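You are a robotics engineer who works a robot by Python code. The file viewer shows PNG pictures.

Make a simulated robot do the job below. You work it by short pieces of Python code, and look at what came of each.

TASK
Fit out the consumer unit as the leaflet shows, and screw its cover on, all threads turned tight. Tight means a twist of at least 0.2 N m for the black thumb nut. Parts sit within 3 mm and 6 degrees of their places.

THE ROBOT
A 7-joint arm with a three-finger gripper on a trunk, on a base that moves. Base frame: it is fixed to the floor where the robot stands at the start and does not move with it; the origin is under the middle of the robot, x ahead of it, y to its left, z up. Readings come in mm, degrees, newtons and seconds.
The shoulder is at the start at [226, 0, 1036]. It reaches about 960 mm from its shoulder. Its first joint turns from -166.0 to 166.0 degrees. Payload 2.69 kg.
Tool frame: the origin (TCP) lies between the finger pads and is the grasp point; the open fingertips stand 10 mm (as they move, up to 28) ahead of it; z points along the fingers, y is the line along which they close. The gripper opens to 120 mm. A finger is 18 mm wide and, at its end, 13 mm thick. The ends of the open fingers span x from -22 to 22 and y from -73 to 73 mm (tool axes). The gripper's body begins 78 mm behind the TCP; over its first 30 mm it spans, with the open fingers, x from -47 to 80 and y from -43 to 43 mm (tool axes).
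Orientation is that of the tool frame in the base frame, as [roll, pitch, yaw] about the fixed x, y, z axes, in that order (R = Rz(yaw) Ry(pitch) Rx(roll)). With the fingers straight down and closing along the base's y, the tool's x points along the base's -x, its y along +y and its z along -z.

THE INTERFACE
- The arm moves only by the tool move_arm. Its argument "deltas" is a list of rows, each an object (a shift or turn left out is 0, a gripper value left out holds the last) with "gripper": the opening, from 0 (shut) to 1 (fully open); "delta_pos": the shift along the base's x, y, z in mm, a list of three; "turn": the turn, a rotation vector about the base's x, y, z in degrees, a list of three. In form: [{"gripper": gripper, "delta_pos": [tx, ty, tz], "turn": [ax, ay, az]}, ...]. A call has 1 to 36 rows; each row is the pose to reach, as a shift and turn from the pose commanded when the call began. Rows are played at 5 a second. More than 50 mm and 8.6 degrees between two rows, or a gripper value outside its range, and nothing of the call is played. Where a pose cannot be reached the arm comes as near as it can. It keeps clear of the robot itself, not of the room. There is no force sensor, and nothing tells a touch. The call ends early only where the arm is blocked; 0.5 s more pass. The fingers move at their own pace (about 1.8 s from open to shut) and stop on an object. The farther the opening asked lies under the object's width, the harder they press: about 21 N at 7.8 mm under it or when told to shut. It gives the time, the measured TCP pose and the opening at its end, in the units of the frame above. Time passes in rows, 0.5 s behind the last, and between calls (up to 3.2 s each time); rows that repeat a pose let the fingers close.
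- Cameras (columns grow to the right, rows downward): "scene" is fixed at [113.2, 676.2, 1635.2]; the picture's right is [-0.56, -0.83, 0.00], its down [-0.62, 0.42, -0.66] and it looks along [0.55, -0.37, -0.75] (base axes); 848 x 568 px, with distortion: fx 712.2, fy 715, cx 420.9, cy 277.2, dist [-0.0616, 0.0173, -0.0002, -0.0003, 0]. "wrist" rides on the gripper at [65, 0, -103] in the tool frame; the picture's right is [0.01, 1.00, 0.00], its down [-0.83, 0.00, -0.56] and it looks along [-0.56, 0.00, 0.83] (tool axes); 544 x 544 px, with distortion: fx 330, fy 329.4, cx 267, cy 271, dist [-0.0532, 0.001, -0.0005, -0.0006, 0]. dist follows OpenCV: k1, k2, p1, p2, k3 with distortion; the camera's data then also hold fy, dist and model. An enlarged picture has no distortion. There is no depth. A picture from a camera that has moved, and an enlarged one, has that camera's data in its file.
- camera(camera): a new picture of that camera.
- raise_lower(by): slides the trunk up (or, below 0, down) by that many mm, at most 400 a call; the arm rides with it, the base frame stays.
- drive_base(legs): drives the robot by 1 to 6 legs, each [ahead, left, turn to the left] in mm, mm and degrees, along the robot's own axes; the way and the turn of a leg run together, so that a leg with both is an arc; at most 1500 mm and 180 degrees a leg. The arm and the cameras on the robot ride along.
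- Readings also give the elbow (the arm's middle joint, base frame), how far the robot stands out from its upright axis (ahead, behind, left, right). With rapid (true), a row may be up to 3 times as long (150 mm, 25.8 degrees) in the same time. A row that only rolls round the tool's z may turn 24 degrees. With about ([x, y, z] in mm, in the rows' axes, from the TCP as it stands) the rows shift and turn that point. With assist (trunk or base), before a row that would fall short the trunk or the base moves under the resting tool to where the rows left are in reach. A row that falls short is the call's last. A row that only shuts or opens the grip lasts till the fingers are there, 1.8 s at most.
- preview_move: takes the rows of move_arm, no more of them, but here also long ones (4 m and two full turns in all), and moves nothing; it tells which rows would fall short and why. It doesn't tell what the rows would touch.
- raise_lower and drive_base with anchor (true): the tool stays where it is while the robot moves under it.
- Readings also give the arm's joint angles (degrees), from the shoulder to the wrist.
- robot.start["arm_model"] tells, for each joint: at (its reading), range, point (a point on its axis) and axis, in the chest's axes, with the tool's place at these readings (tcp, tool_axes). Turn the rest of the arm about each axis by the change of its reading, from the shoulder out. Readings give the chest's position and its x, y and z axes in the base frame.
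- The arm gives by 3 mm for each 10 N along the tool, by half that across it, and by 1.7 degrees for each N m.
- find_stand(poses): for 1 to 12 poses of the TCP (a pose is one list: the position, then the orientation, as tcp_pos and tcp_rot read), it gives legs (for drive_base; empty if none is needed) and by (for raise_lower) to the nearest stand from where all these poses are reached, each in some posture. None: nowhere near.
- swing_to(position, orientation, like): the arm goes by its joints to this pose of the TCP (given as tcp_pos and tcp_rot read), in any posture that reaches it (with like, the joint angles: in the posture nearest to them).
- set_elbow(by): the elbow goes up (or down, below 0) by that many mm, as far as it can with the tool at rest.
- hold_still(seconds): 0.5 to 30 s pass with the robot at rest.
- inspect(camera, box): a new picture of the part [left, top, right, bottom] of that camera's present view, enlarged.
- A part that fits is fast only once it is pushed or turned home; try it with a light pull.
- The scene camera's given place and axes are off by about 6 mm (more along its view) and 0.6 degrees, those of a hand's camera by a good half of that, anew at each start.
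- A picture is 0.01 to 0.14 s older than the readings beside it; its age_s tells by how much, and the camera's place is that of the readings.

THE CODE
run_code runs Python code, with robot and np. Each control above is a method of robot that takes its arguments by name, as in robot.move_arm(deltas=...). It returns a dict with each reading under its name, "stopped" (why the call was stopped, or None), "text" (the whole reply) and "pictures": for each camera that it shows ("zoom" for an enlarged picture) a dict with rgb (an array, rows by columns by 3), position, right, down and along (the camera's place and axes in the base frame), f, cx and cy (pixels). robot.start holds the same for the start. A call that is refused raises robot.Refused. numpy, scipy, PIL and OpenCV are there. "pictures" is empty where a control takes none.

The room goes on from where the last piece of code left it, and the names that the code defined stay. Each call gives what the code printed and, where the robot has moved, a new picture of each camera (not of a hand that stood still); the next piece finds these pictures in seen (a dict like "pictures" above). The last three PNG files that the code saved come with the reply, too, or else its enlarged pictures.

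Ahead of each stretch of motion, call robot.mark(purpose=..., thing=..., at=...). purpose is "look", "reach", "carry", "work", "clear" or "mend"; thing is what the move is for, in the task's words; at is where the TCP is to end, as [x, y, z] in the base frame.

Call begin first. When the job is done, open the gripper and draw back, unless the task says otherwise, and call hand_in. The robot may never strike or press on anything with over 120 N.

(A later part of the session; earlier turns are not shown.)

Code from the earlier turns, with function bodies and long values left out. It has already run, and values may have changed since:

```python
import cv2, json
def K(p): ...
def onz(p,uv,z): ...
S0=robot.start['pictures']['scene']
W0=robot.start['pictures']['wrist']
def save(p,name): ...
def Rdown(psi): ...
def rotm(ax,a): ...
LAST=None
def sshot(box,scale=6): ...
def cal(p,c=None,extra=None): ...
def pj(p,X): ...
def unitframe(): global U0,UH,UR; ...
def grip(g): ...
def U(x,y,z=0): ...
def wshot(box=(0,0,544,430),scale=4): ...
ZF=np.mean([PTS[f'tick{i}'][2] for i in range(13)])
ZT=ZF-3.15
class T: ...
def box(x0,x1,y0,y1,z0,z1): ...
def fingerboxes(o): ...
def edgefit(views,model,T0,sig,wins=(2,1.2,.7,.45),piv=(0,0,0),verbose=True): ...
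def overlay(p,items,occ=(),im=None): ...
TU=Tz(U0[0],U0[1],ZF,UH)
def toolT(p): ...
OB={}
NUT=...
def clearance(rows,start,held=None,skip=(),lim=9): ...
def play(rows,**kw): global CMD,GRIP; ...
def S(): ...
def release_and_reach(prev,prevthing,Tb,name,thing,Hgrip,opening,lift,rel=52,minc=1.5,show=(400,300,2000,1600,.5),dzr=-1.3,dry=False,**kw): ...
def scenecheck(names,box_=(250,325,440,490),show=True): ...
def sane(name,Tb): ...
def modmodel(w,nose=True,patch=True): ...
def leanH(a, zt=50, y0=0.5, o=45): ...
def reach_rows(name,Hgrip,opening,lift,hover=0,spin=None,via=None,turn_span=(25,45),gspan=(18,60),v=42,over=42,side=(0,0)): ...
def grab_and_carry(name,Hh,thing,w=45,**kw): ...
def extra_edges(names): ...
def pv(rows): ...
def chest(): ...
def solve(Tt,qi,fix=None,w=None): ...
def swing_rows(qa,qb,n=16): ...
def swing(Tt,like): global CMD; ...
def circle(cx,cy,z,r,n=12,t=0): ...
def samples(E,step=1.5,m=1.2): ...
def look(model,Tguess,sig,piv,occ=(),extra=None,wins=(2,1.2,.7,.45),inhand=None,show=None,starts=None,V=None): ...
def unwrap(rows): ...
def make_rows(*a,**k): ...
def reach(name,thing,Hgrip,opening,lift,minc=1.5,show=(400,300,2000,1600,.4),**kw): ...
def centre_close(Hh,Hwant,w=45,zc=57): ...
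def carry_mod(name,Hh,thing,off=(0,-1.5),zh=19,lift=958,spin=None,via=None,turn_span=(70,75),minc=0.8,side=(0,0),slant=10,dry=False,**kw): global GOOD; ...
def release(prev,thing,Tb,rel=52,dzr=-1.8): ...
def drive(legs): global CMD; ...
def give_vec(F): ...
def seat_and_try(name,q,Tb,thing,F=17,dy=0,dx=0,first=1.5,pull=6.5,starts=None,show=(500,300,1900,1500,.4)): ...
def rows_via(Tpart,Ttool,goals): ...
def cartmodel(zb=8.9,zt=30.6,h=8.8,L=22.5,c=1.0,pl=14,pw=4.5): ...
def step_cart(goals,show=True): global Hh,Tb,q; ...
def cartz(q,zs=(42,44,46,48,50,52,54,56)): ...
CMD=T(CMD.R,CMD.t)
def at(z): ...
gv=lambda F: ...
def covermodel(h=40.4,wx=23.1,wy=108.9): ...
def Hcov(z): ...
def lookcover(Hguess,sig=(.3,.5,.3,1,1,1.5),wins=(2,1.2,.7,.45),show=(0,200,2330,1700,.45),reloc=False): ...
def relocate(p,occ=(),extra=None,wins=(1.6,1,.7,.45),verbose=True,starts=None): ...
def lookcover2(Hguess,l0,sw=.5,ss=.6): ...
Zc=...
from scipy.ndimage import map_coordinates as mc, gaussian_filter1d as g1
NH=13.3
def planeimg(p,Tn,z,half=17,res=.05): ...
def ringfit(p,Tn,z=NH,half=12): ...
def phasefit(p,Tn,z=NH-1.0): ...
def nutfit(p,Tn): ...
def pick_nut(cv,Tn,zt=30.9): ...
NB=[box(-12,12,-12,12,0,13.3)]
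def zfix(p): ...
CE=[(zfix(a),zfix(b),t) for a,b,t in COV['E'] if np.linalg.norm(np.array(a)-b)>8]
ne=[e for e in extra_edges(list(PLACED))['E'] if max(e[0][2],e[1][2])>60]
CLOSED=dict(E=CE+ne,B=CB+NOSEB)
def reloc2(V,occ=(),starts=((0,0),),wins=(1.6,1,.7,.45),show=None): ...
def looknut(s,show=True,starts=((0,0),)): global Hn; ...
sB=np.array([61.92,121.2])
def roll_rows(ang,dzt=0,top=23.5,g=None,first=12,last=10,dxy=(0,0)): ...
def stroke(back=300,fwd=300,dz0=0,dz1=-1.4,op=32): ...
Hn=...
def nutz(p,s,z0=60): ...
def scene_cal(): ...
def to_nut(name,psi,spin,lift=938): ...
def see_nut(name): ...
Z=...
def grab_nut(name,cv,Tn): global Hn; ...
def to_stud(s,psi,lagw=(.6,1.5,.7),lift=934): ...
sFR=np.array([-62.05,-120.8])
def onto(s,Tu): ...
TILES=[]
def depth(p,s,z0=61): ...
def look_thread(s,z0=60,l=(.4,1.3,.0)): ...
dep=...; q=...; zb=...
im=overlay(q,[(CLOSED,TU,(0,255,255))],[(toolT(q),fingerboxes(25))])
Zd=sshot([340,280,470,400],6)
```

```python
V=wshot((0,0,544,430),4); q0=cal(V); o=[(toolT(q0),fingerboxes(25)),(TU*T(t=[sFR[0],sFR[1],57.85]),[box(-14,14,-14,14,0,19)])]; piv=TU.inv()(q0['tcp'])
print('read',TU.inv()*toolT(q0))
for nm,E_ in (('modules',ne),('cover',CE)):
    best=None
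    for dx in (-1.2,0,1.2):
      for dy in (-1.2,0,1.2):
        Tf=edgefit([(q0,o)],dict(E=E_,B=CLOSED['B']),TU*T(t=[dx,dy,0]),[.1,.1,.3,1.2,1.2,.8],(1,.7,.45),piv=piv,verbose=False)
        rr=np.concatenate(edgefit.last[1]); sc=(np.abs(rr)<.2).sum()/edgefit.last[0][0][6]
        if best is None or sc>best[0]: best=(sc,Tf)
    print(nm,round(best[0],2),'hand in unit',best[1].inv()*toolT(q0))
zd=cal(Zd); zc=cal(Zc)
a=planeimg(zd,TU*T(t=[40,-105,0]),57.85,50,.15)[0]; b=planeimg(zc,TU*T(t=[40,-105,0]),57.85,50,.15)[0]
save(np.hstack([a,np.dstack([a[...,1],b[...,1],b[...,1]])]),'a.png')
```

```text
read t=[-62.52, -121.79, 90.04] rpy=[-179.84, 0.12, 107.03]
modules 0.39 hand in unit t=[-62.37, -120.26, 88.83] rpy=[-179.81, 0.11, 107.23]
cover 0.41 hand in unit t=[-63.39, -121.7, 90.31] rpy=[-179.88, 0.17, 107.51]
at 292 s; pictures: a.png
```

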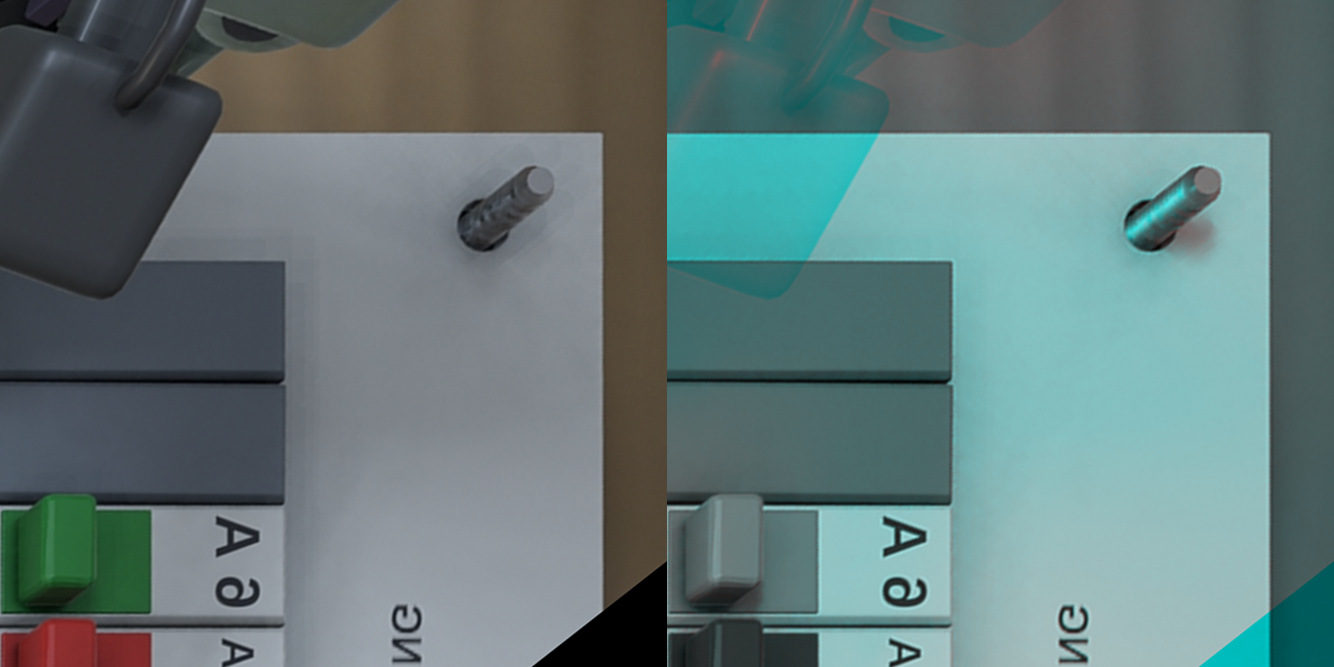

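```python
res=[]
for dx in (-1.2,0,1.2):
  for dy in (-1.2,0,1.2):
    for rz in (-.6,0,.6):
        Tf=edgefit([(q0,o)],CLOSED,TU*T(t=piv)*T(rotm([0,0,1],np.radians(rz)),[dx,dy,0])*T(t=-piv),[.8,.8,.8,2,2,1.5],(1.3,.8,.45),piv=piv,verbose=False)
        rr=np.concatenate(edgefit.last[1]); sc=(np.abs(rr)<.2).sum()/edgefit.last[0][0][6]; res.append((sc,Tf))
res.sort(key=lambda x:-x[0])
for sc,Tf in res[:4]: print(round(sc,2),Tf.inv()*toolT(q0))
print('cmd',TU.inv()*CMD)
```

```text
0.61 t=[-60.97, -120.39, 89.11] rpy=[-179.13, 0.53, 108.65]
0.61 t=[-62.36, -120.95, 89.48] rpy=[179.93, -0.38, 108.9]
0.54 t=[-60.72, -120.8, 89.17] rpy=[-178.94, 0.63, 108.79]
0.52 t=[-61.62, -122.05, 89.03] rpy=[-179.9, -0.0, 108.82]
cmd t=[-62.16, -122.23, 89.79] rpy=[-180.0, 0.0, 106.82]
at 292 s; pictures: none, as the robot has not moved
```

```python
def roll_rows(ang,dzt=0,top=23.5,g=None,first=12,last=(12,3),dxy=(0,0)):
    A=abs(ang); last=list(np.atleast_1d(last)); rest=A-first-sum(last)
    if rest>0: n=int(np.ceil(rest/top)); steps=[first]+[rest/n]*n+last
    else: steps=[A*.4,A*.45,A*.15]
    rows=[]
    for c in np.cumsum(steps):
        row=dict(delta_pos=[round(dxy[0]*c/A,2),round(dxy[1]*c/A,2),round(dzt*c/A,2)],turn=(-CMD.R[:,2]*np.sign(ang)*c).round(3).tolist())
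        if g is not None: row['gripper']=g/120
        rows.append(row)
    return rows
rows=stroke(330,330,0.4,-0.95); print(len(rows))
if pv(rows): r=play(rows); q,zb,dep,rel=look_thread(sFR,60)
```

```text
34
34 every row is in reach
t 301.0 tcp [548.0, 335.9, 891.5] [-179.7, 0.0, 114.7] open 24.8 q [47, 112, -77, 134, 114, -84, 161] 
  hand in unit t=[-61.68, -120.5, 88.51] rpy=[-179.72, -0.01, 106.75] inliers 0.67 of 699
  hand minus command [ 0.23  1.78 -0.74] [-0.11  0.26 -0.07]
  nut bottom z 60.07 side [0.35 0.11] ring 4.4 1.0 | vertex phase in unit 2.3 amp 0.21 | flats vs fingers 0.6 open 24.8 in hand [-0.18  0.06 28.44] [10.0, -340.0]
  stud tip 2.08 mm under the ring (side -0.08, score 0.30)
at 301 s; pictures: scene, wrist, a.png
```

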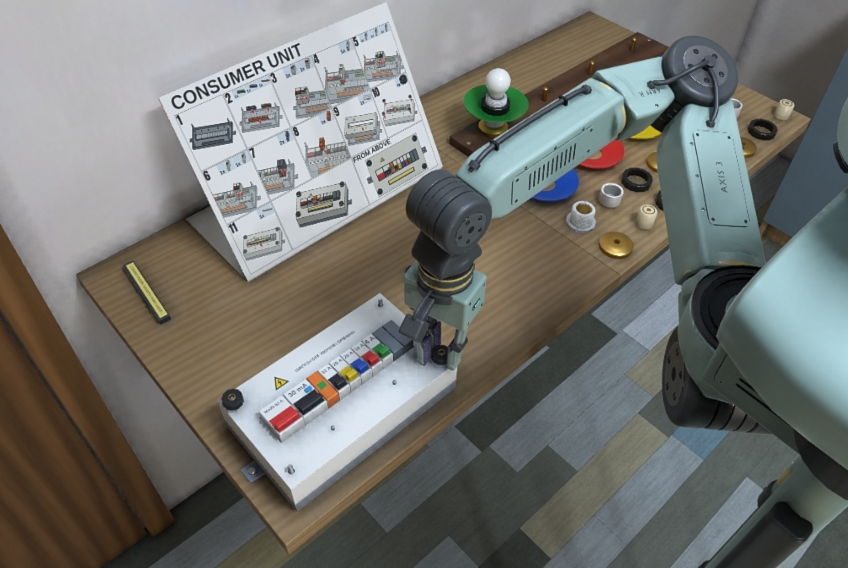

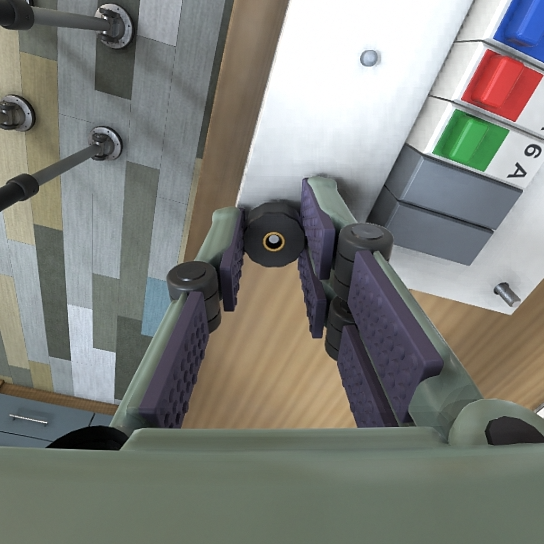

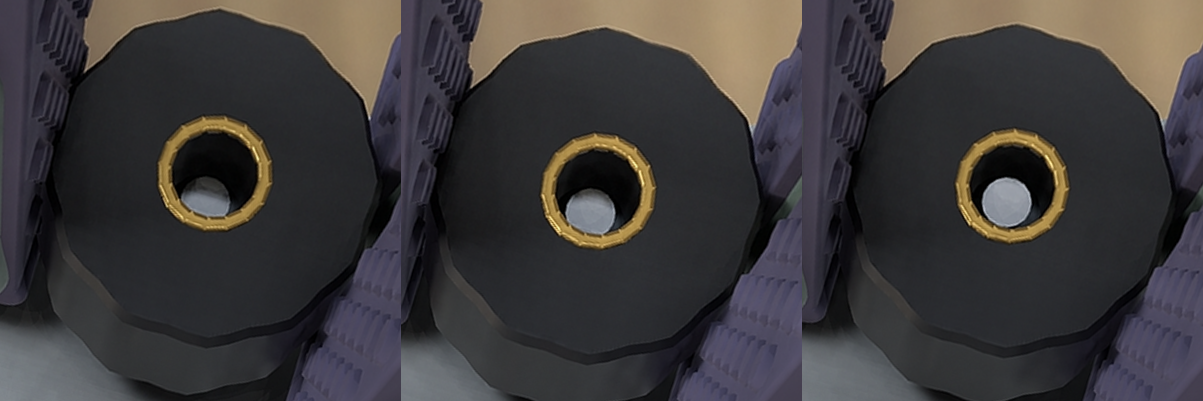

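```python
rows=stroke(300,195,1.0,-0.5); print(len(rows))
if pv(rows): r=play(rows); q,zb,dep,rel=look_thread(sFR,59.5)
```

```text
27
27 every row is in reach
t 307.8 tcp [547.9, 335.7, 892.6] [-179.9, 0.2, -139.8] open 24.8 q [46, 107, -76, 135, 112, -88, 57] 
  hand in unit t=[-62.55, -120.94, 89.85] rpy=[-179.98, 0.16, -147.68] inliers 0.74 of 684
  hand minus command [-0.57  1.22  0.11] [ 0.09 -0.13  0.5 ]
  nut bottom z 58.81 side [-0.1   0.14] ring 4.48 1.0 | vertex phase in unit -12.7 amp 0.22 | flats vs fingers 0.0 open 24.8 in hand [-4.000e-01  3.000e-02  3.104e+01] [120.0, -230.0]
  stud tip 1.67 mm under the ring (side 0.00, score 0.30)
at 308 s; pictures: scene, wrist, a.png
```

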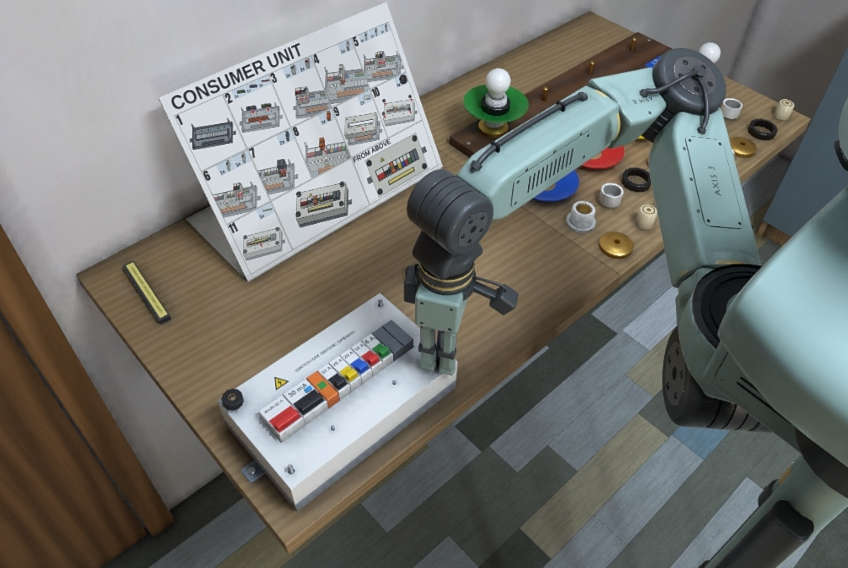

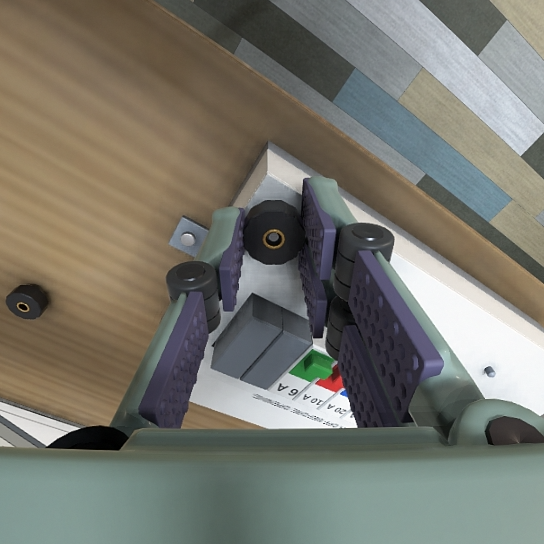

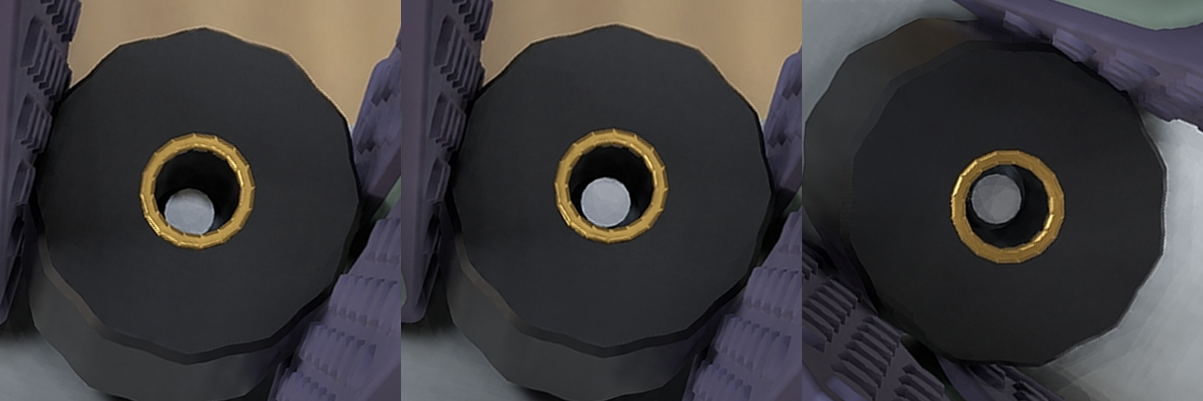

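```python
def twist(ang):
    ax=-CMD.R[:,2]; n=max(2,int(np.ceil(ang/12)))
    cs=list(np.linspace(0,ang-2,n+1)[1:])+[ang]
    return play([dict(turn=(-ax*c).round(3).tolist()) for c in cs])
r=twist(24); q,zb,dep,rel=look_thread(sFR,59)
```

```text
t 308.6 tcp [547.9, 335.5, 892.6] [-179.9, 0.2, -163.8] open 24.8 q [46, 108, -76, 135, 112, -88, 81] 
  hand in unit t=[-62.8, -120.67, 90.03] rpy=[-179.78, 0.2, -171.28] inliers 0.59 of 590
  hand minus command [-0.86  1.46  0.29] [-0.16 -0.25  0.9 ]
  nut bottom z 58.55 side [-0.04  0.22] ring 4.5 1.0 | vertex phase in unit -6.0 amp 0.21 | flats vs fingers 0.3 open 24.8 in hand [-0.61  0.1  31.48] [90.0, -260.0]
  stud tip 1.60 mm under the ring (side 0.00, score 0.30)
at 309 s; pictures: scene, wrist, a.png
```

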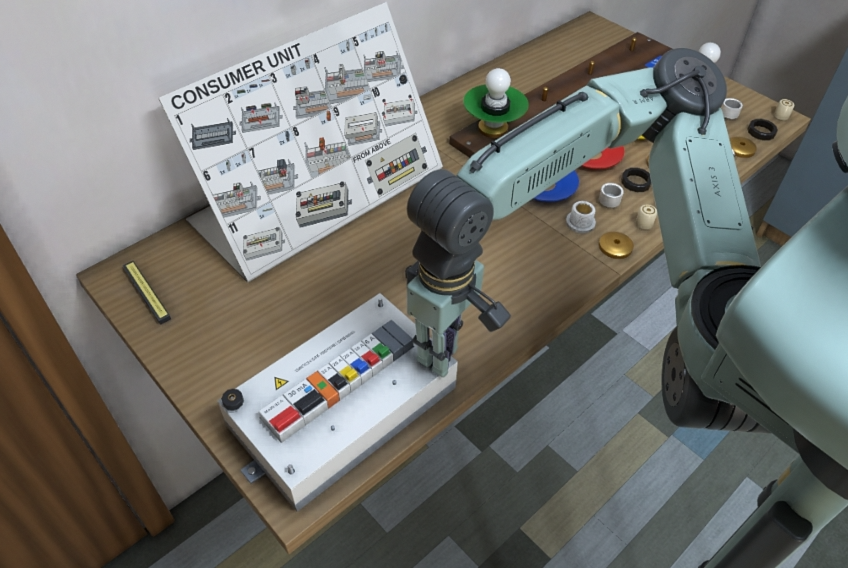

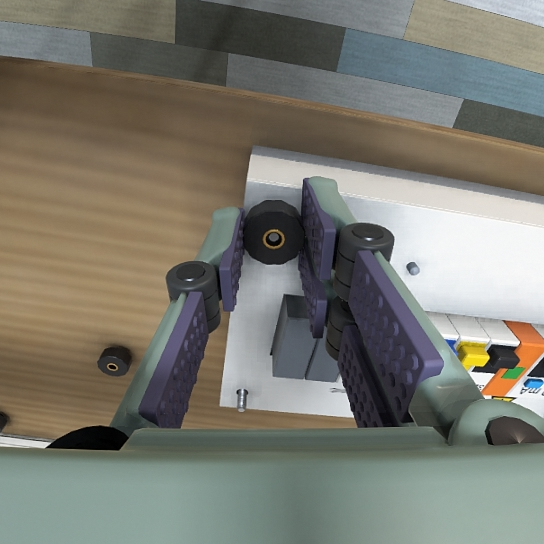

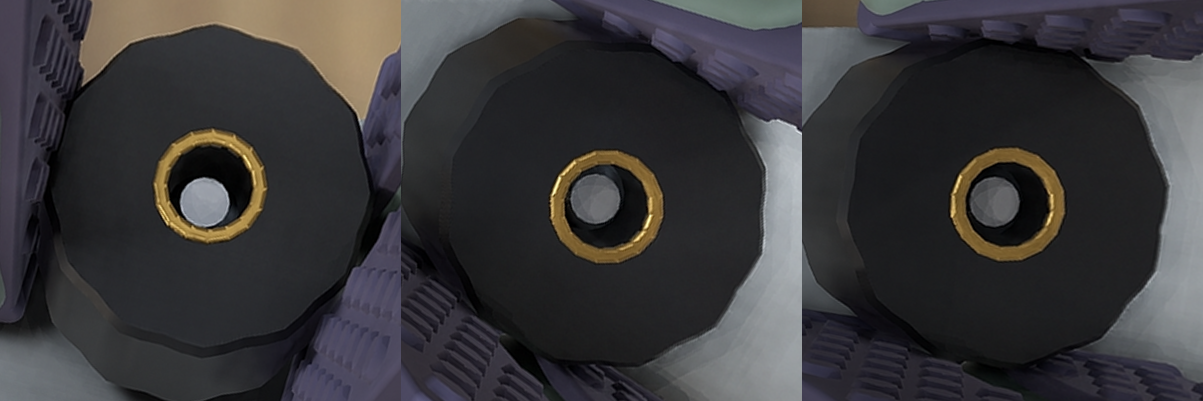

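```python
r=twist(24); q,zb,dep,rel=look_thread(sFR,59)
```

```text
t 309.4 tcp [547.8, 335.4, 892.6] [-179.9, 0.3, 172.3] open 24.8 q [46, 108, -76, 135, 112, -88, 105] 
  hand in unit t=[-62.43, -120.49, 89.94] rpy=[-179.82, 0.2, 165.14] inliers 0.72 of 516
  hand minus command [-0.51  1.69  0.19] [-0.21 -0.17  1.32]
  nut bottom z 58.96 side [0.04 0.18] ring 4.48 1.0 | vertex phase in unit 0.3 amp 0.22 | flats vs fingers 0.2 open 24.8 in hand [-0.33  0.08 30.98] [70.0, -280.0]
  stud tip 1.60 mm under the ring (side 0.00, score 0.30)
at 309 s; pictures: scene, wrist, a.png
```

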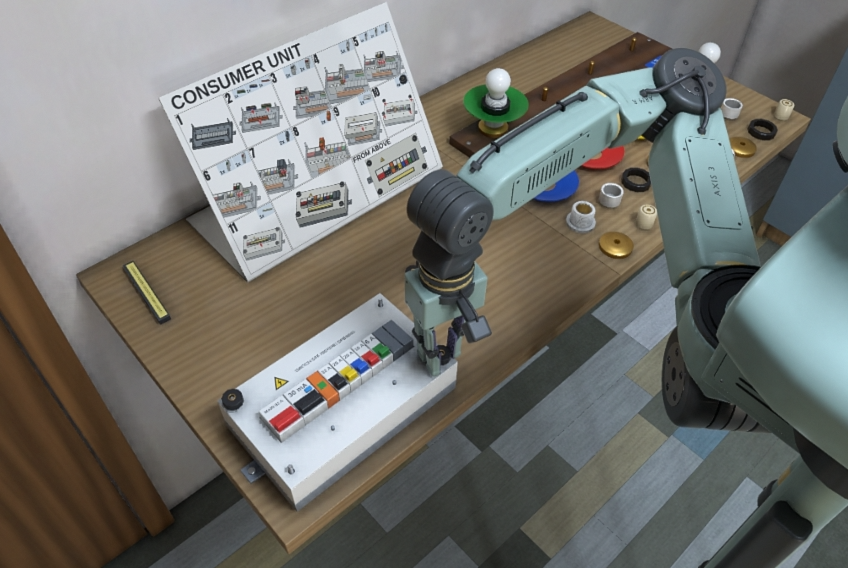

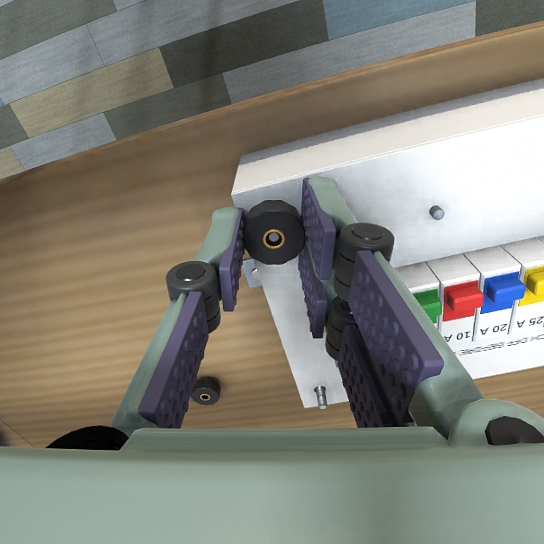

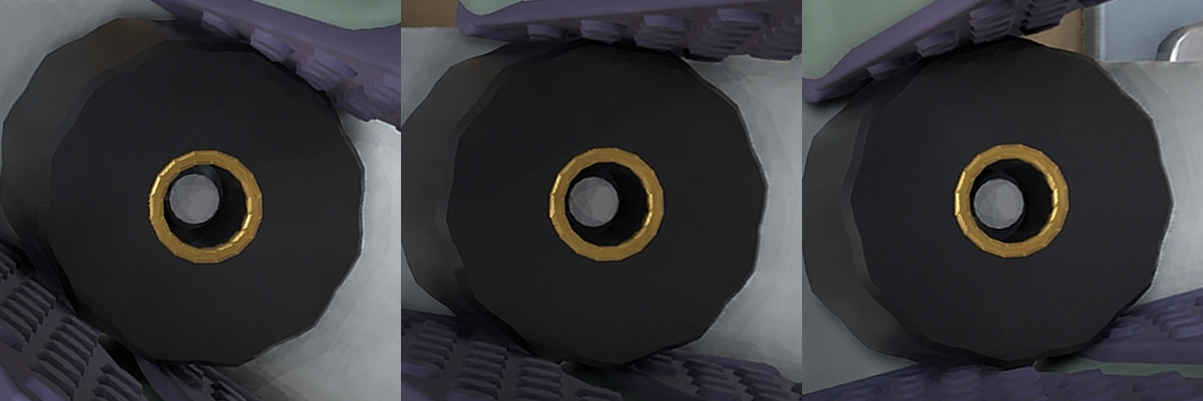

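```python
r=twist(40); q,zb,dep,rel=look_thread(sFR,59)
```

```text
t 310.6 tcp [547.4, 335.5, 892.5] [-179.9, 0.3, 132.5] open 24.8 q [46, 110, -76, 135, 114, -85, 144] 
  hand in unit t=[-63.19, -120.07, 89.88] rpy=[-179.96, 0.36, 124.85] inliers 0.55 of 605
  hand minus command [-1.33  1.99  0.14] [-0.29 -0.21  1.03]
  nut bottom z 57.95 side [-0.36 -0.28] ring 4.5 1.0 | vertex phase in unit -8.7 amp 0.21 | flats vs fingers 1.5 open 24.8 in hand [-1.07  0.09 31.94] [30.0, -320.0]
  stud tip 1.51 mm under the ring (side -0.08, score 0.30)
at 311 s; pictures: scene, wrist, a.png
```

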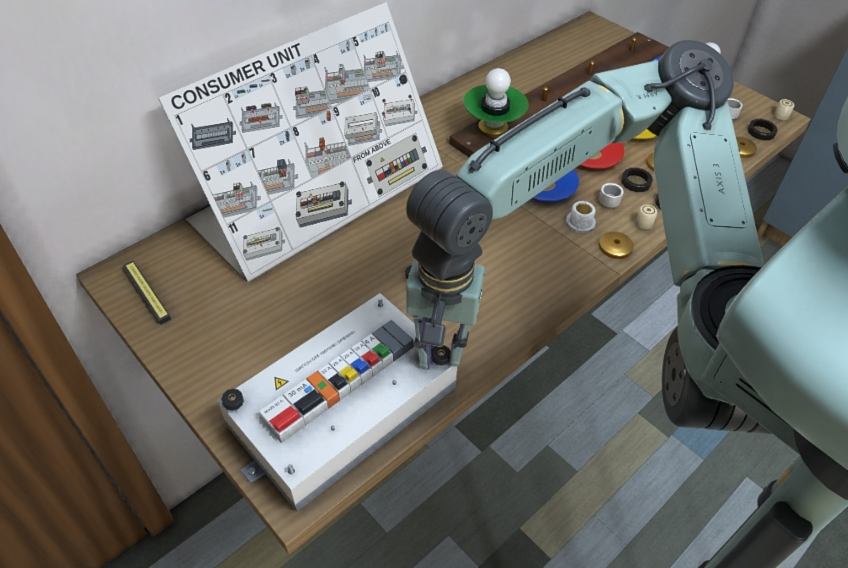

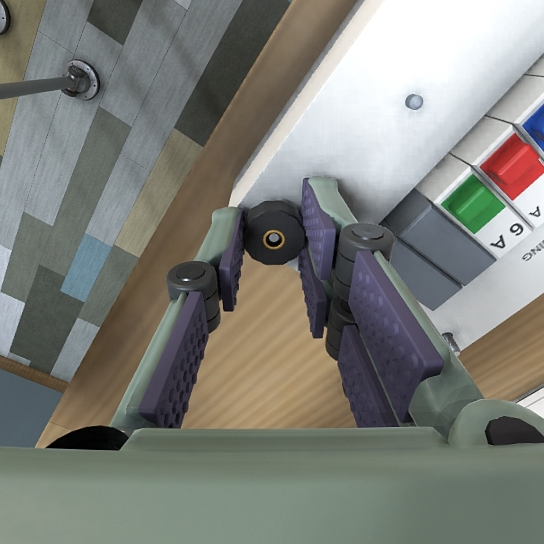

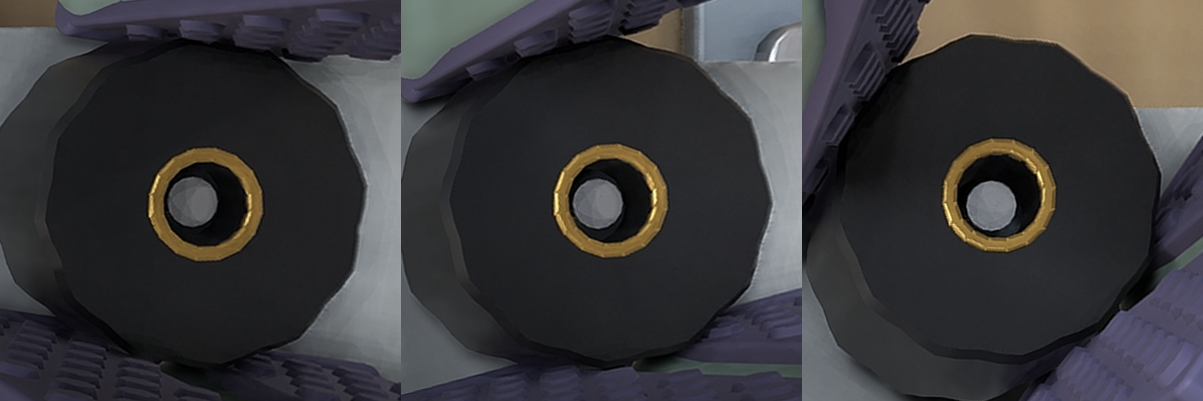

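```python
def scene_nut(s):
    u=pj(cal(dict(S0,cam='scene')),U(s[0],s[1],ZF+72))[0]; Z=cal(sshot([int(u[0]-25),int(u[1]-22),int(u[0]+25),int(u[1]+22)],6))
    zb=nutz(Z,s,60); d=depth(Z,s,zb[0]); print('  scene ring z',zb)
    return planeimg(Z,TU*T(t=[s[0],s[1],0]),71,16,.08)[0]
save(np.hstack([scene_nut(sB),scene_nut(sFR)]),'b.png')
```

```text
stud tip 1.66 mm under the ring (side 0.00, score 0.28)
  scene ring z (np.float64(60.44), array([-0., -0.]), np.float64(4.47), np.float64(1.0))
  stud tip 1.70 mm under the ring (side 0.00, score 0.29)
  scene ring z (np.float64(60.02), array([0.1 , 0.09]), np.float64(4.45), np.float64(1.0))
at 311 s; pictures: b.png
```

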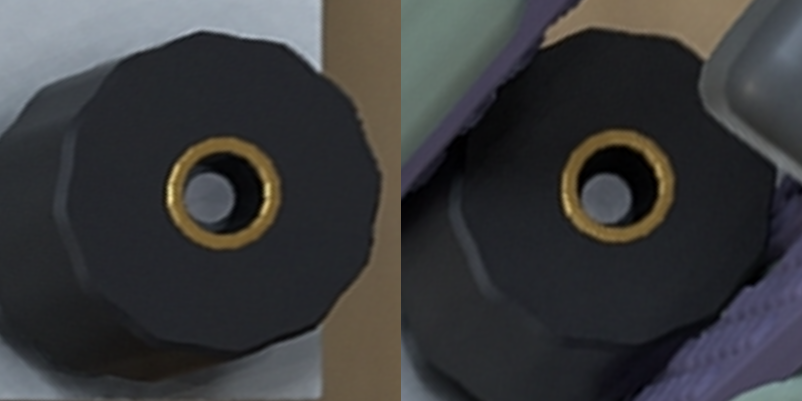

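```python
r=twist(21); q,zb,dep,rel=look_thread(sFR,59)
```

```text
t 311.4 tcp [547.7, 335.9, 892.1] [-179.9, 0.2, 111.5] open 24.8 q [46, 110, -77, 135, 113, -85, 165] 
  hand in unit t=[-62.4, -119.74, 89.33] rpy=[-179.9, 0.25, 104.07] inliers 0.47 of 718
  hand minus command [-0.59  2.43 -0.42] [-0.27 -0.    1.24]
  nut bottom z 57.83 side [-0.05 -0.01] ring 4.46 1.0 | vertex phase in unit 1.3 amp 0.21 | flats vs fingers 2.2 open 24.8 in hand [-0.97  0.08 31.5 ] [10.0, -340.0]
  stud tip 1.45 mm under the ring (side -0.08, score 0.30)
at 311 s; pictures: scene, wrist, a.png
```

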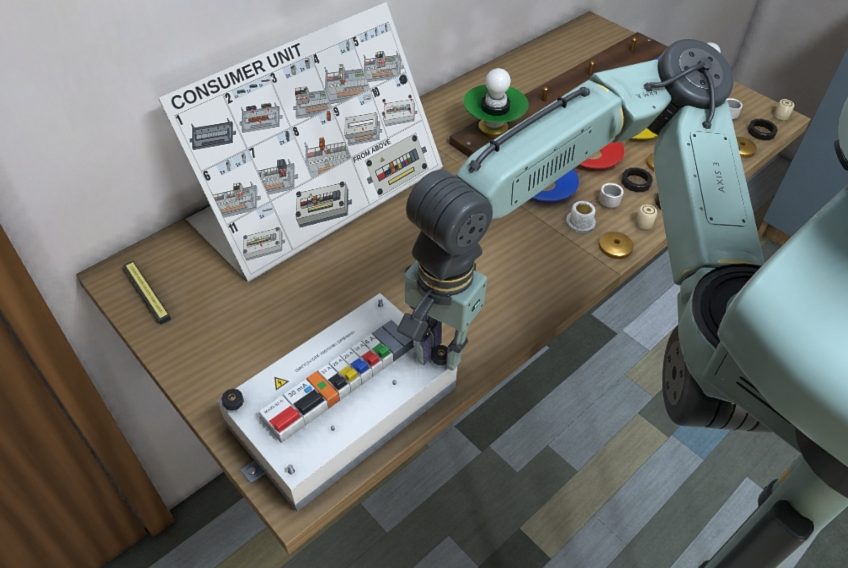

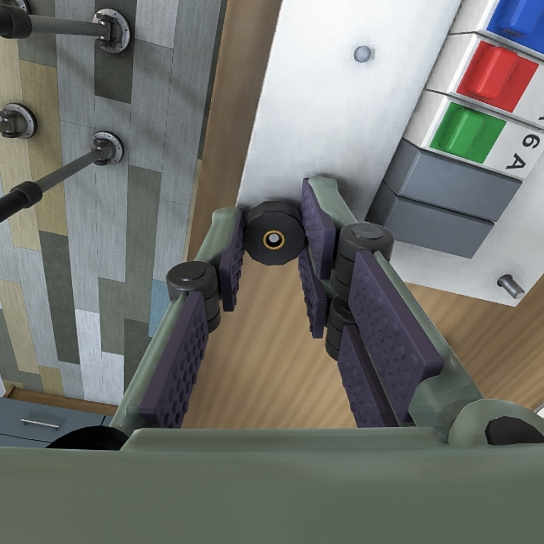

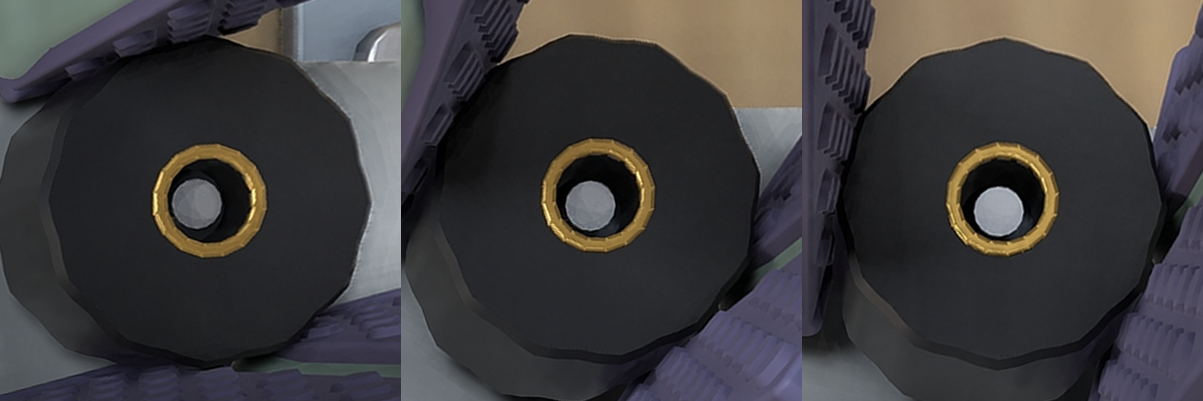

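```python
rows=stroke(152,40,0.2,0); print(len(rows))
if pv(rows): r=play(rows); q,zb,dep,rel=look_thread(sFR,59)
```

```text
14
14 every row is in reach
t 315.6 tcp [547.0, 334.5, 891.8] [179.9, 0.1, -136.9] open 24.8 q [44, 101, -73, 135, 110, -94, 56] 
  hand in unit t=[-62.74, -121.22, 89.76] rpy=[179.81, -0.04, -144.58] inliers 0.67 of 656
  hand minus command [-0.72  0.92 -0.18] [0.11 0.16 0.59]
  nut bottom z 58.53 side [-0.11  0.14] ring 4.49 1.0 | vertex phase in unit -10.5 amp 0.22 | flats vs fingers -0.9 open 24.8 in hand [-8.200e-01  2.000e-02  3.123e+01] [120.0, -230.0]
  stud tip 1.54 mm under the ring (side 0.00, score 0.30)
at 316 s; pictures: scene, wrist, a.png
```

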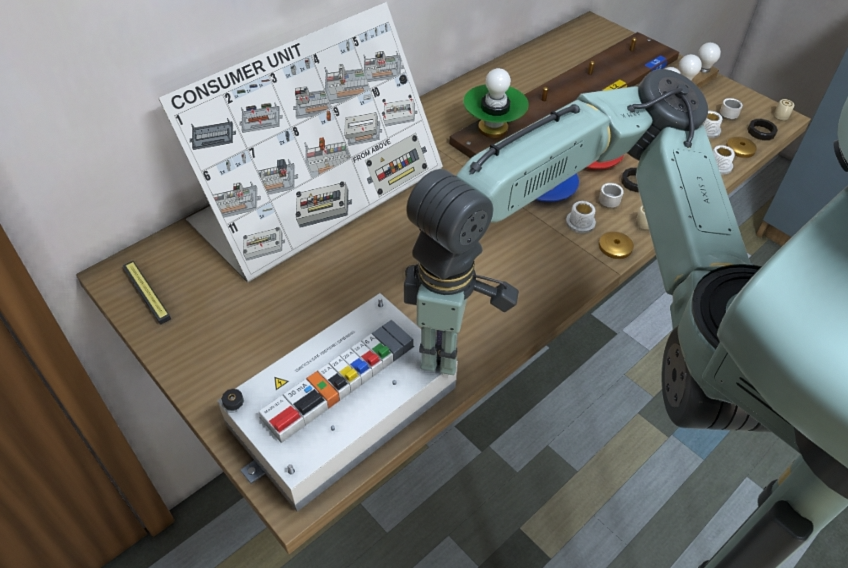

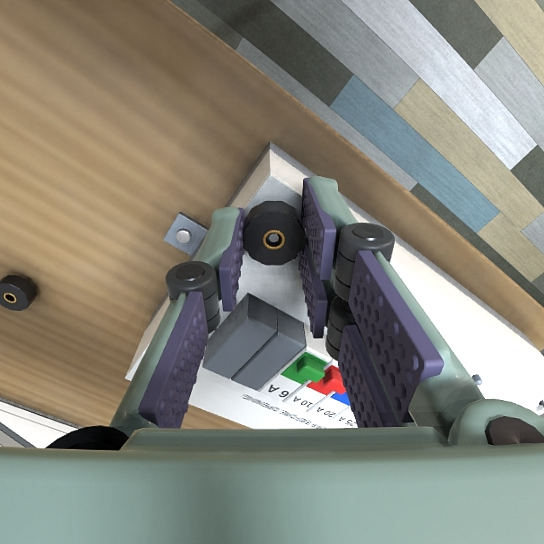

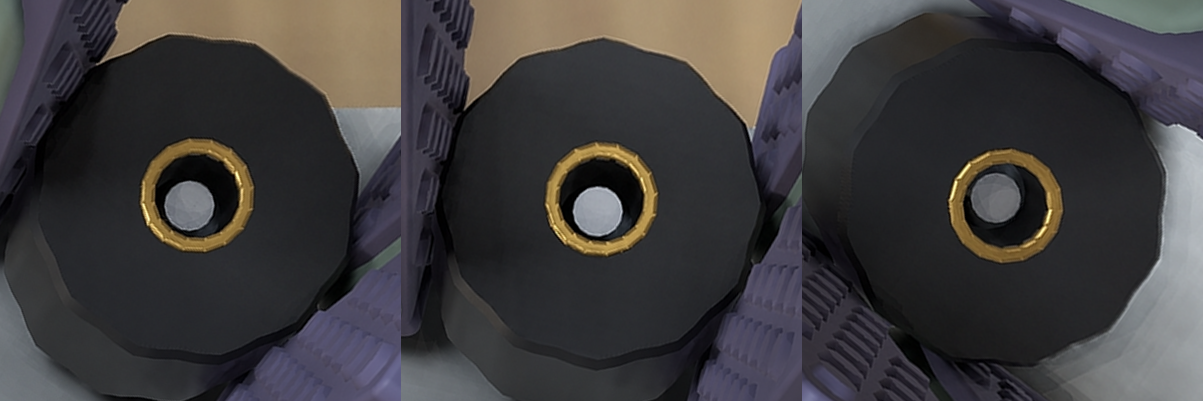

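```python
def ring16(im,res=.08):
    f=im.astype(float); y=(f[...,0]+f[...,1])/2-f[...,2]; m=y>.4*np.percentile(y,99); 
    n=im.shape[0]; yy,xx=np.mgrid[:n,:n]; m&=np.hypot(xx-n/2,yy-n/2)<7.5/res
    c=np.array([xx[m].mean(),yy[m].mean()]); th=np.radians(np.arange(0,360,1.)); r=np.arange(3.9,5.3,.02)/res
    for it in range(3):
        pr=mc(y,[c[1]+np.outer(np.sin(th),r),c[0]+np.outer(np.cos(th),r)],order=3); d=-g1(pr,3,axis=1,order=1); w=np.clip(d-.5*d.max(1,keepdims=True),0,None); ro=(w*r).sum(1)/w.sum(1)
        A=np.c_[np.cos(th),np.sin(th),np.ones(360),np.cos(16*th),np.sin(16*th),np.cos(2*th),np.sin(2*th)]; x=np.linalg.lstsq(A,ro,rcond=None)[0]; c=c+x[:2]
    sp=[abs((np.exp(1j*k*th)*(ro-ro.mean())).mean())*2*res for k in (12,14,16,18,20)]
    return round(np.degrees(np.arctan2(x[4],x[3]))/16,1),np.round(sp,3)
for t_ in TILES: print(ring16(t_))
save(np.hstack([cv2.resize(t_[120:280,120:280],None,fx=2.5,fy=2.5,interpolation=cv2.INTER_CUBIC) for t_ in TILES[-3:]]),'a.png')
```

```text
(np.float64(3.3), array([0.003, 0.005, 0.04 , 0.003, 0.001]))
(np.float64(10.2), array([0.001, 0.002, 0.038, 0.002, 0.001]))
(np.float64(-3.8), array([0.002, 0.004, 0.038, 0.002, 0.001]))
(np.float64(2.6), array([0.003, 0.004, 0.038, 0.001, 0.002]))
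(np.float64(10.3), array([0.001, 0.001, 0.033, 0.002, 0.   ]))
(np.float64(9.5), array([0.001, 0.   , 0.03 , 0.001, 0.001]))
(np.float64(8.4), array([0.001, 0.002, 0.033, 0.002, 0.001]))
(np.float64(-8.4), array([0.002, 0.004, 0.035, 0.003, 0.003]))
(np.float64(-5.6), array([0.003, 0.004, 0.04 , 0.001, 0.003]))
(np.float64(4.7), array([0.001, 0.002, 0.031, 0.003, 0.   ]))
at 316 s; pictures: a.png
```

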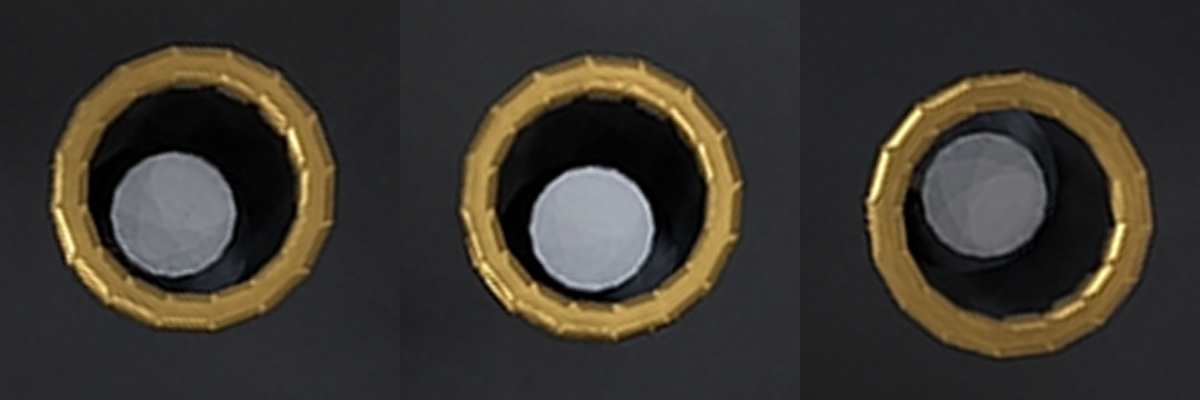

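```python
OB['nFR']=(TU*T(t=[-62,-121,57.85]),[box(-13,13,-13,13,0,15)])
robot.mark(purpose='clear',thing='black thumb nut',at=(CMD.t+[0,0,50]).tolist())
r=grip(36)
rows,c=to_nut('n4',235,12)
if pv(rows) and all(v[0]>6 or (k in('nFR','cover','blank1') and v[1]<2 and v[0]>1.5) for k,v in c.items()):
    robot.mark(purpose='reach',thing='black thumb nut',at=[NUT['n4'][0],NUT['n4'][1],ZT+31])
    r=play(rows); cv,Tn=see_nut('n4')
    save(np.hstack([scene_nut(sB),scene_nut(sFR)]),'b.png')
```

```text
t 316.1 tcp [546.9, 334.6, 891.8] [179.9, 0.2, -136.9] open 36.1 q [44, 101, -73, 135, 110, -94, 56] 
15 rows, near: {'cover': (8.5, 0), 'nFR': (0.7, 0)}
15 every row is in reach
at 316 s; pictures: scene, wrist
```

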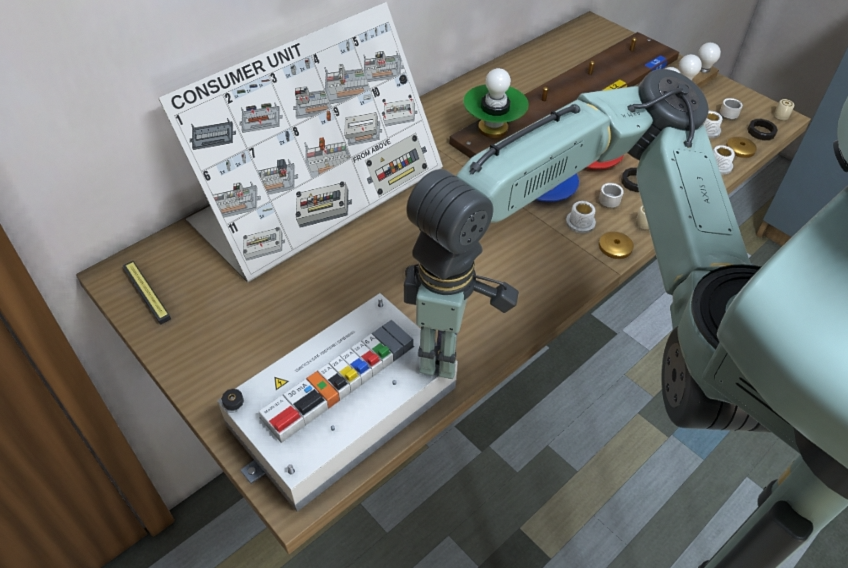

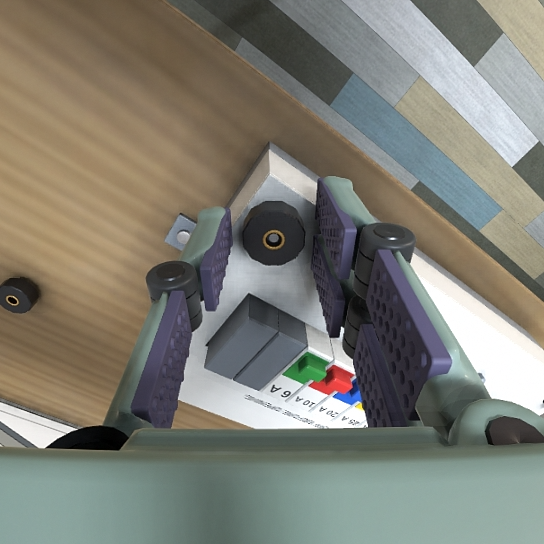

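```python
robot.mark(purpose='reach',thing='black thumb nut',at=[NUT['n4'][0],NUT['n4'][1],ZT+31])
r=play(rows); cv,Tn=see_nut('n4')
save(np.hstack([scene_nut(sB),scene_nut(sFR)]),'b.png')
```

```text
t 319.5 tcp [881.3, 125.7, 865.9] [180.0, -0.1, -125.1] open 42.7 q [48, 96, -84, 75, 94, -97, -20] 
  nut: ring shift [0.39 0.8 ] r 4.46 ok 1.0 vertex phase 1.7 amp 0.19 outline [13.02 -0.2   0.19]
t=[882.39, 127.14, 798.68] rpy=[0.0, 0.0, 1.69] 
in hand t=[-0.81, -0.38, 66.69] rpy=[-179.9, 0.1, -126.84]
  hand minus command [-0.28  0.48  0.69] [-0.11  0.09 -0.15]
  stud tip 1.66 mm under the ring (side 0.00, score 0.29)
  scene ring z (np.float64(60.45), array([0., 0.]), np.float64(4.47), np.float64(1.0))
  stud tip 1.59 mm under the ring (side 0.08, score 0.29)
  scene ring z (np.float64(59.94), array([0.1, 0.1]), np.float64(4.45), np.float64(1.0))
at 320 s; pictures: scene, wrist, a.png, b.png
```

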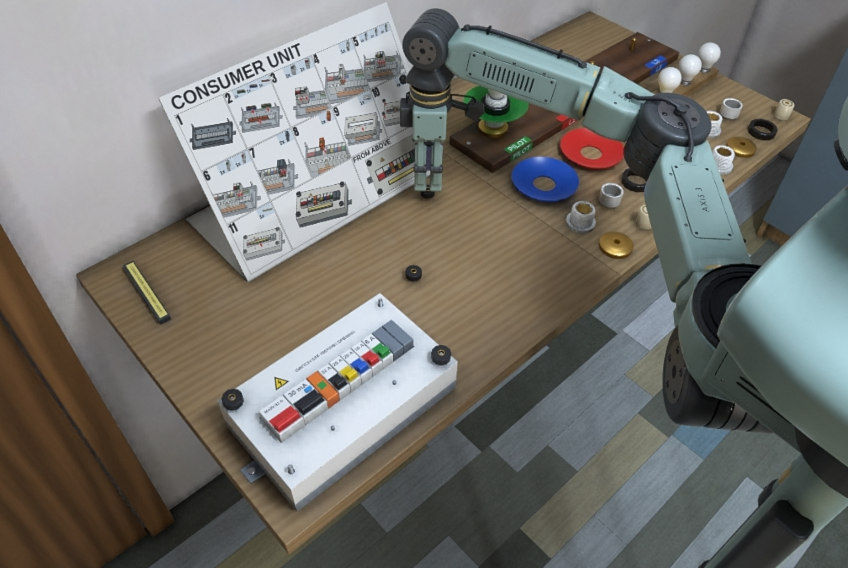

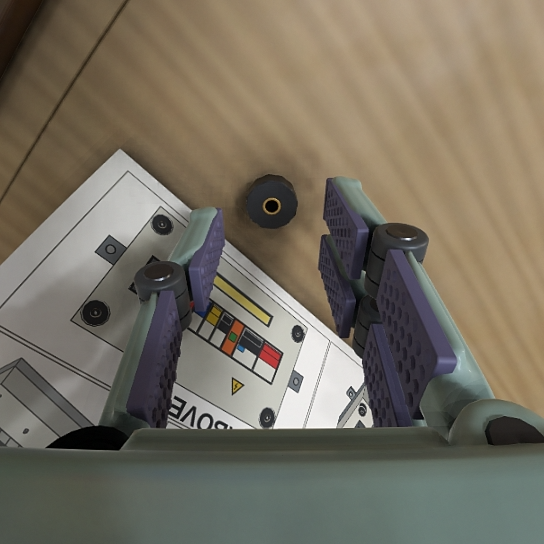

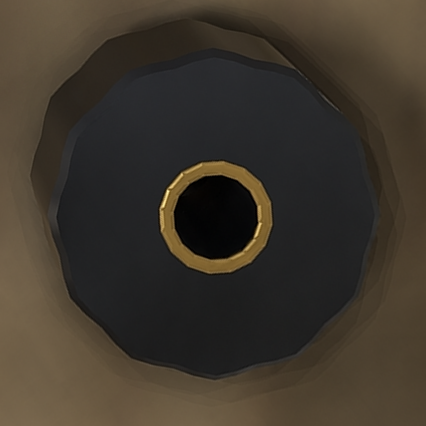

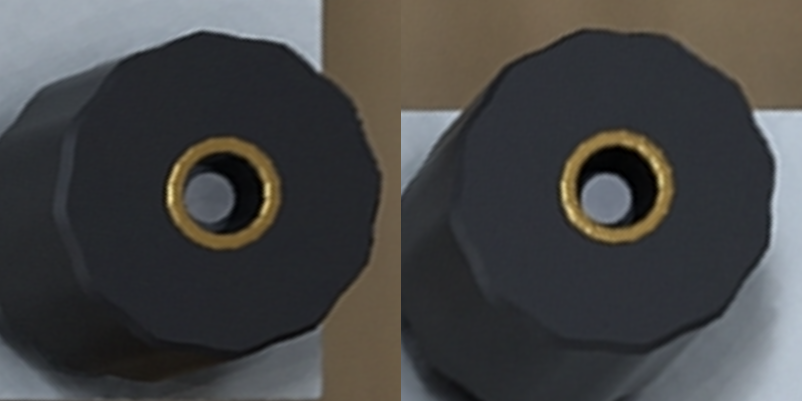

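```python
w=seen['wrist']; pts=np.array([[121,149],[250,262],[300,307],[345,345]],float)
nn=cv2.undistortPoints(pts.reshape(-1,1,2),K(W0),W0['dist']).reshape(-1,2)
uvv=nn*cv['f']+[cv['cx'],cv['cy']]; P=onz(cv,uvv,ZT); print(P.round(1), (OB['leaflet'][0].inv()(P)).round(1), OB['leaflet'][0].inv()(Tn.t).round(1), OB['leaflet'])
rows=pick_nut(cv,Tn); c=clearance(rows,S(),skip=('unit','n4'),lim=40)
```

```text
[[929.1  62.5 798.7]
 [916.8 153.6 798.7]
 [911.  201.1 798.7]
 [903.5 250.9 798.7]] [[419.2  -1.   -0.6]
 [327.3   0.    0. ]
 [279.4   1.2   0.7]
 [229.    1.1   0.6]] [348.4 -33.  -18.5] (t=[868.51, 477.27, 798.68] rpy=[-29.33, 0.0, -81.53], [(array([ 0., -4.,  0.]), array([423.35743955,   4.        , 302.33002645]))])
dpsi -8.2 d [  0.45   0.52 -35.2 ]
4 rows, near: {'leaflet': (8.4, 3)}
at 320 s; pictures: none, as the robot has not moved
```

```python
grab_nut('n4',cv,Tn)
sBR=np.array([61.95,-120.8])
st=U(*sBR,ZF+71); Tg=T(Rdown(338),st+[0,0,34.5]-np.array([.2,1.3,.5]))
psi0=np.degrees(np.arctan2(CMD.R[1,0],CMD.R[0,0]))
rows=make_rows([CMD.t+[-6,0,45],CMD.t+[-50,45,100],np.r_[Tg.t[:2],934],Tg.t],Tg.R,None,start=S(),spin=(338-psi0)%360,turn_span=(60,14),rad=26,v1=2)
c=clearance(rows,S(),(Hn,NB),skip=('unit',),lim=25)
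if pv(rows) and all(v[0]>5 for v in c.values()):
    robot.mark(purpose='carry',thing='black thumb nut',at=U(*sBR,ZF+95).tolist())
    r=play(rows); LG=np.array([.2,1.3,.5]); q,Tu=looknut(sBR)
```

```text
dpsi -8.2 d [  0.45   0.52 -35.2 ]
4 rows, near: {'leaflet': (8.4, 3)}
t 320.7 tcp [881.8, 127.9, 829.2] [-180.0, 0.0, -133.0] open 35.1 q [48, 92, -86, 76, 91, -95, -12] 
t 321.5 tcp [881.9, 128.0, 829.0] [-180.0, 0.0, -133.0] open 25.3 q [48, 92, -86, 76, 91, -95, -12] 
  nut: ring shift [0.38 0.13] r 4.49 ok 1.0 vertex phase 0.3 amp 0.2 outline [13.04 -0.03  0.17]
in hand t=[0.33, -0.22, 31.0] rpy=[180.0, 0.0, -15.28]
  hand minus command [-0.34  1.19 -0.51] [-0.    0.07  0.13]
19 rows, near: {'leaflet': (12.9, 0), 'blank1': (20.1, 18), 'cover': (16.5, 18)}
19 every row is in reach
t 325.8 tcp [671.7, 354.0, 907.6] [-180.0, 0.1, -22.2] open 25.3 q [39, 101, -77, 112, 105, -97, -75] 
  hand in unit t=[62.24, -121.19, 104.89] rpy=[179.98, 0.24, -30.36] inliers 0.71 of 946
  hand minus command [ 0.55  0.96 -0.11] [ 0.07  0.23 -0.19]
  nut: ring shift [ 0.02 -0.02] r 4.44 ok 1.0 vertex phase -0.7 amp 0.21 outline [ 1.307e+01  1.300e-01 -1.000e-02]
nut: off stud [ 0.59 -0.33] bottom z 73.89 rpy [  0.04   0.24 -16.07]  in hand t=[0.35, -0.21, 31.0] rpy=[180.0, 0.0, -14.29]
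at 326 s; pictures: scene, wrist, a.png, b.png
```

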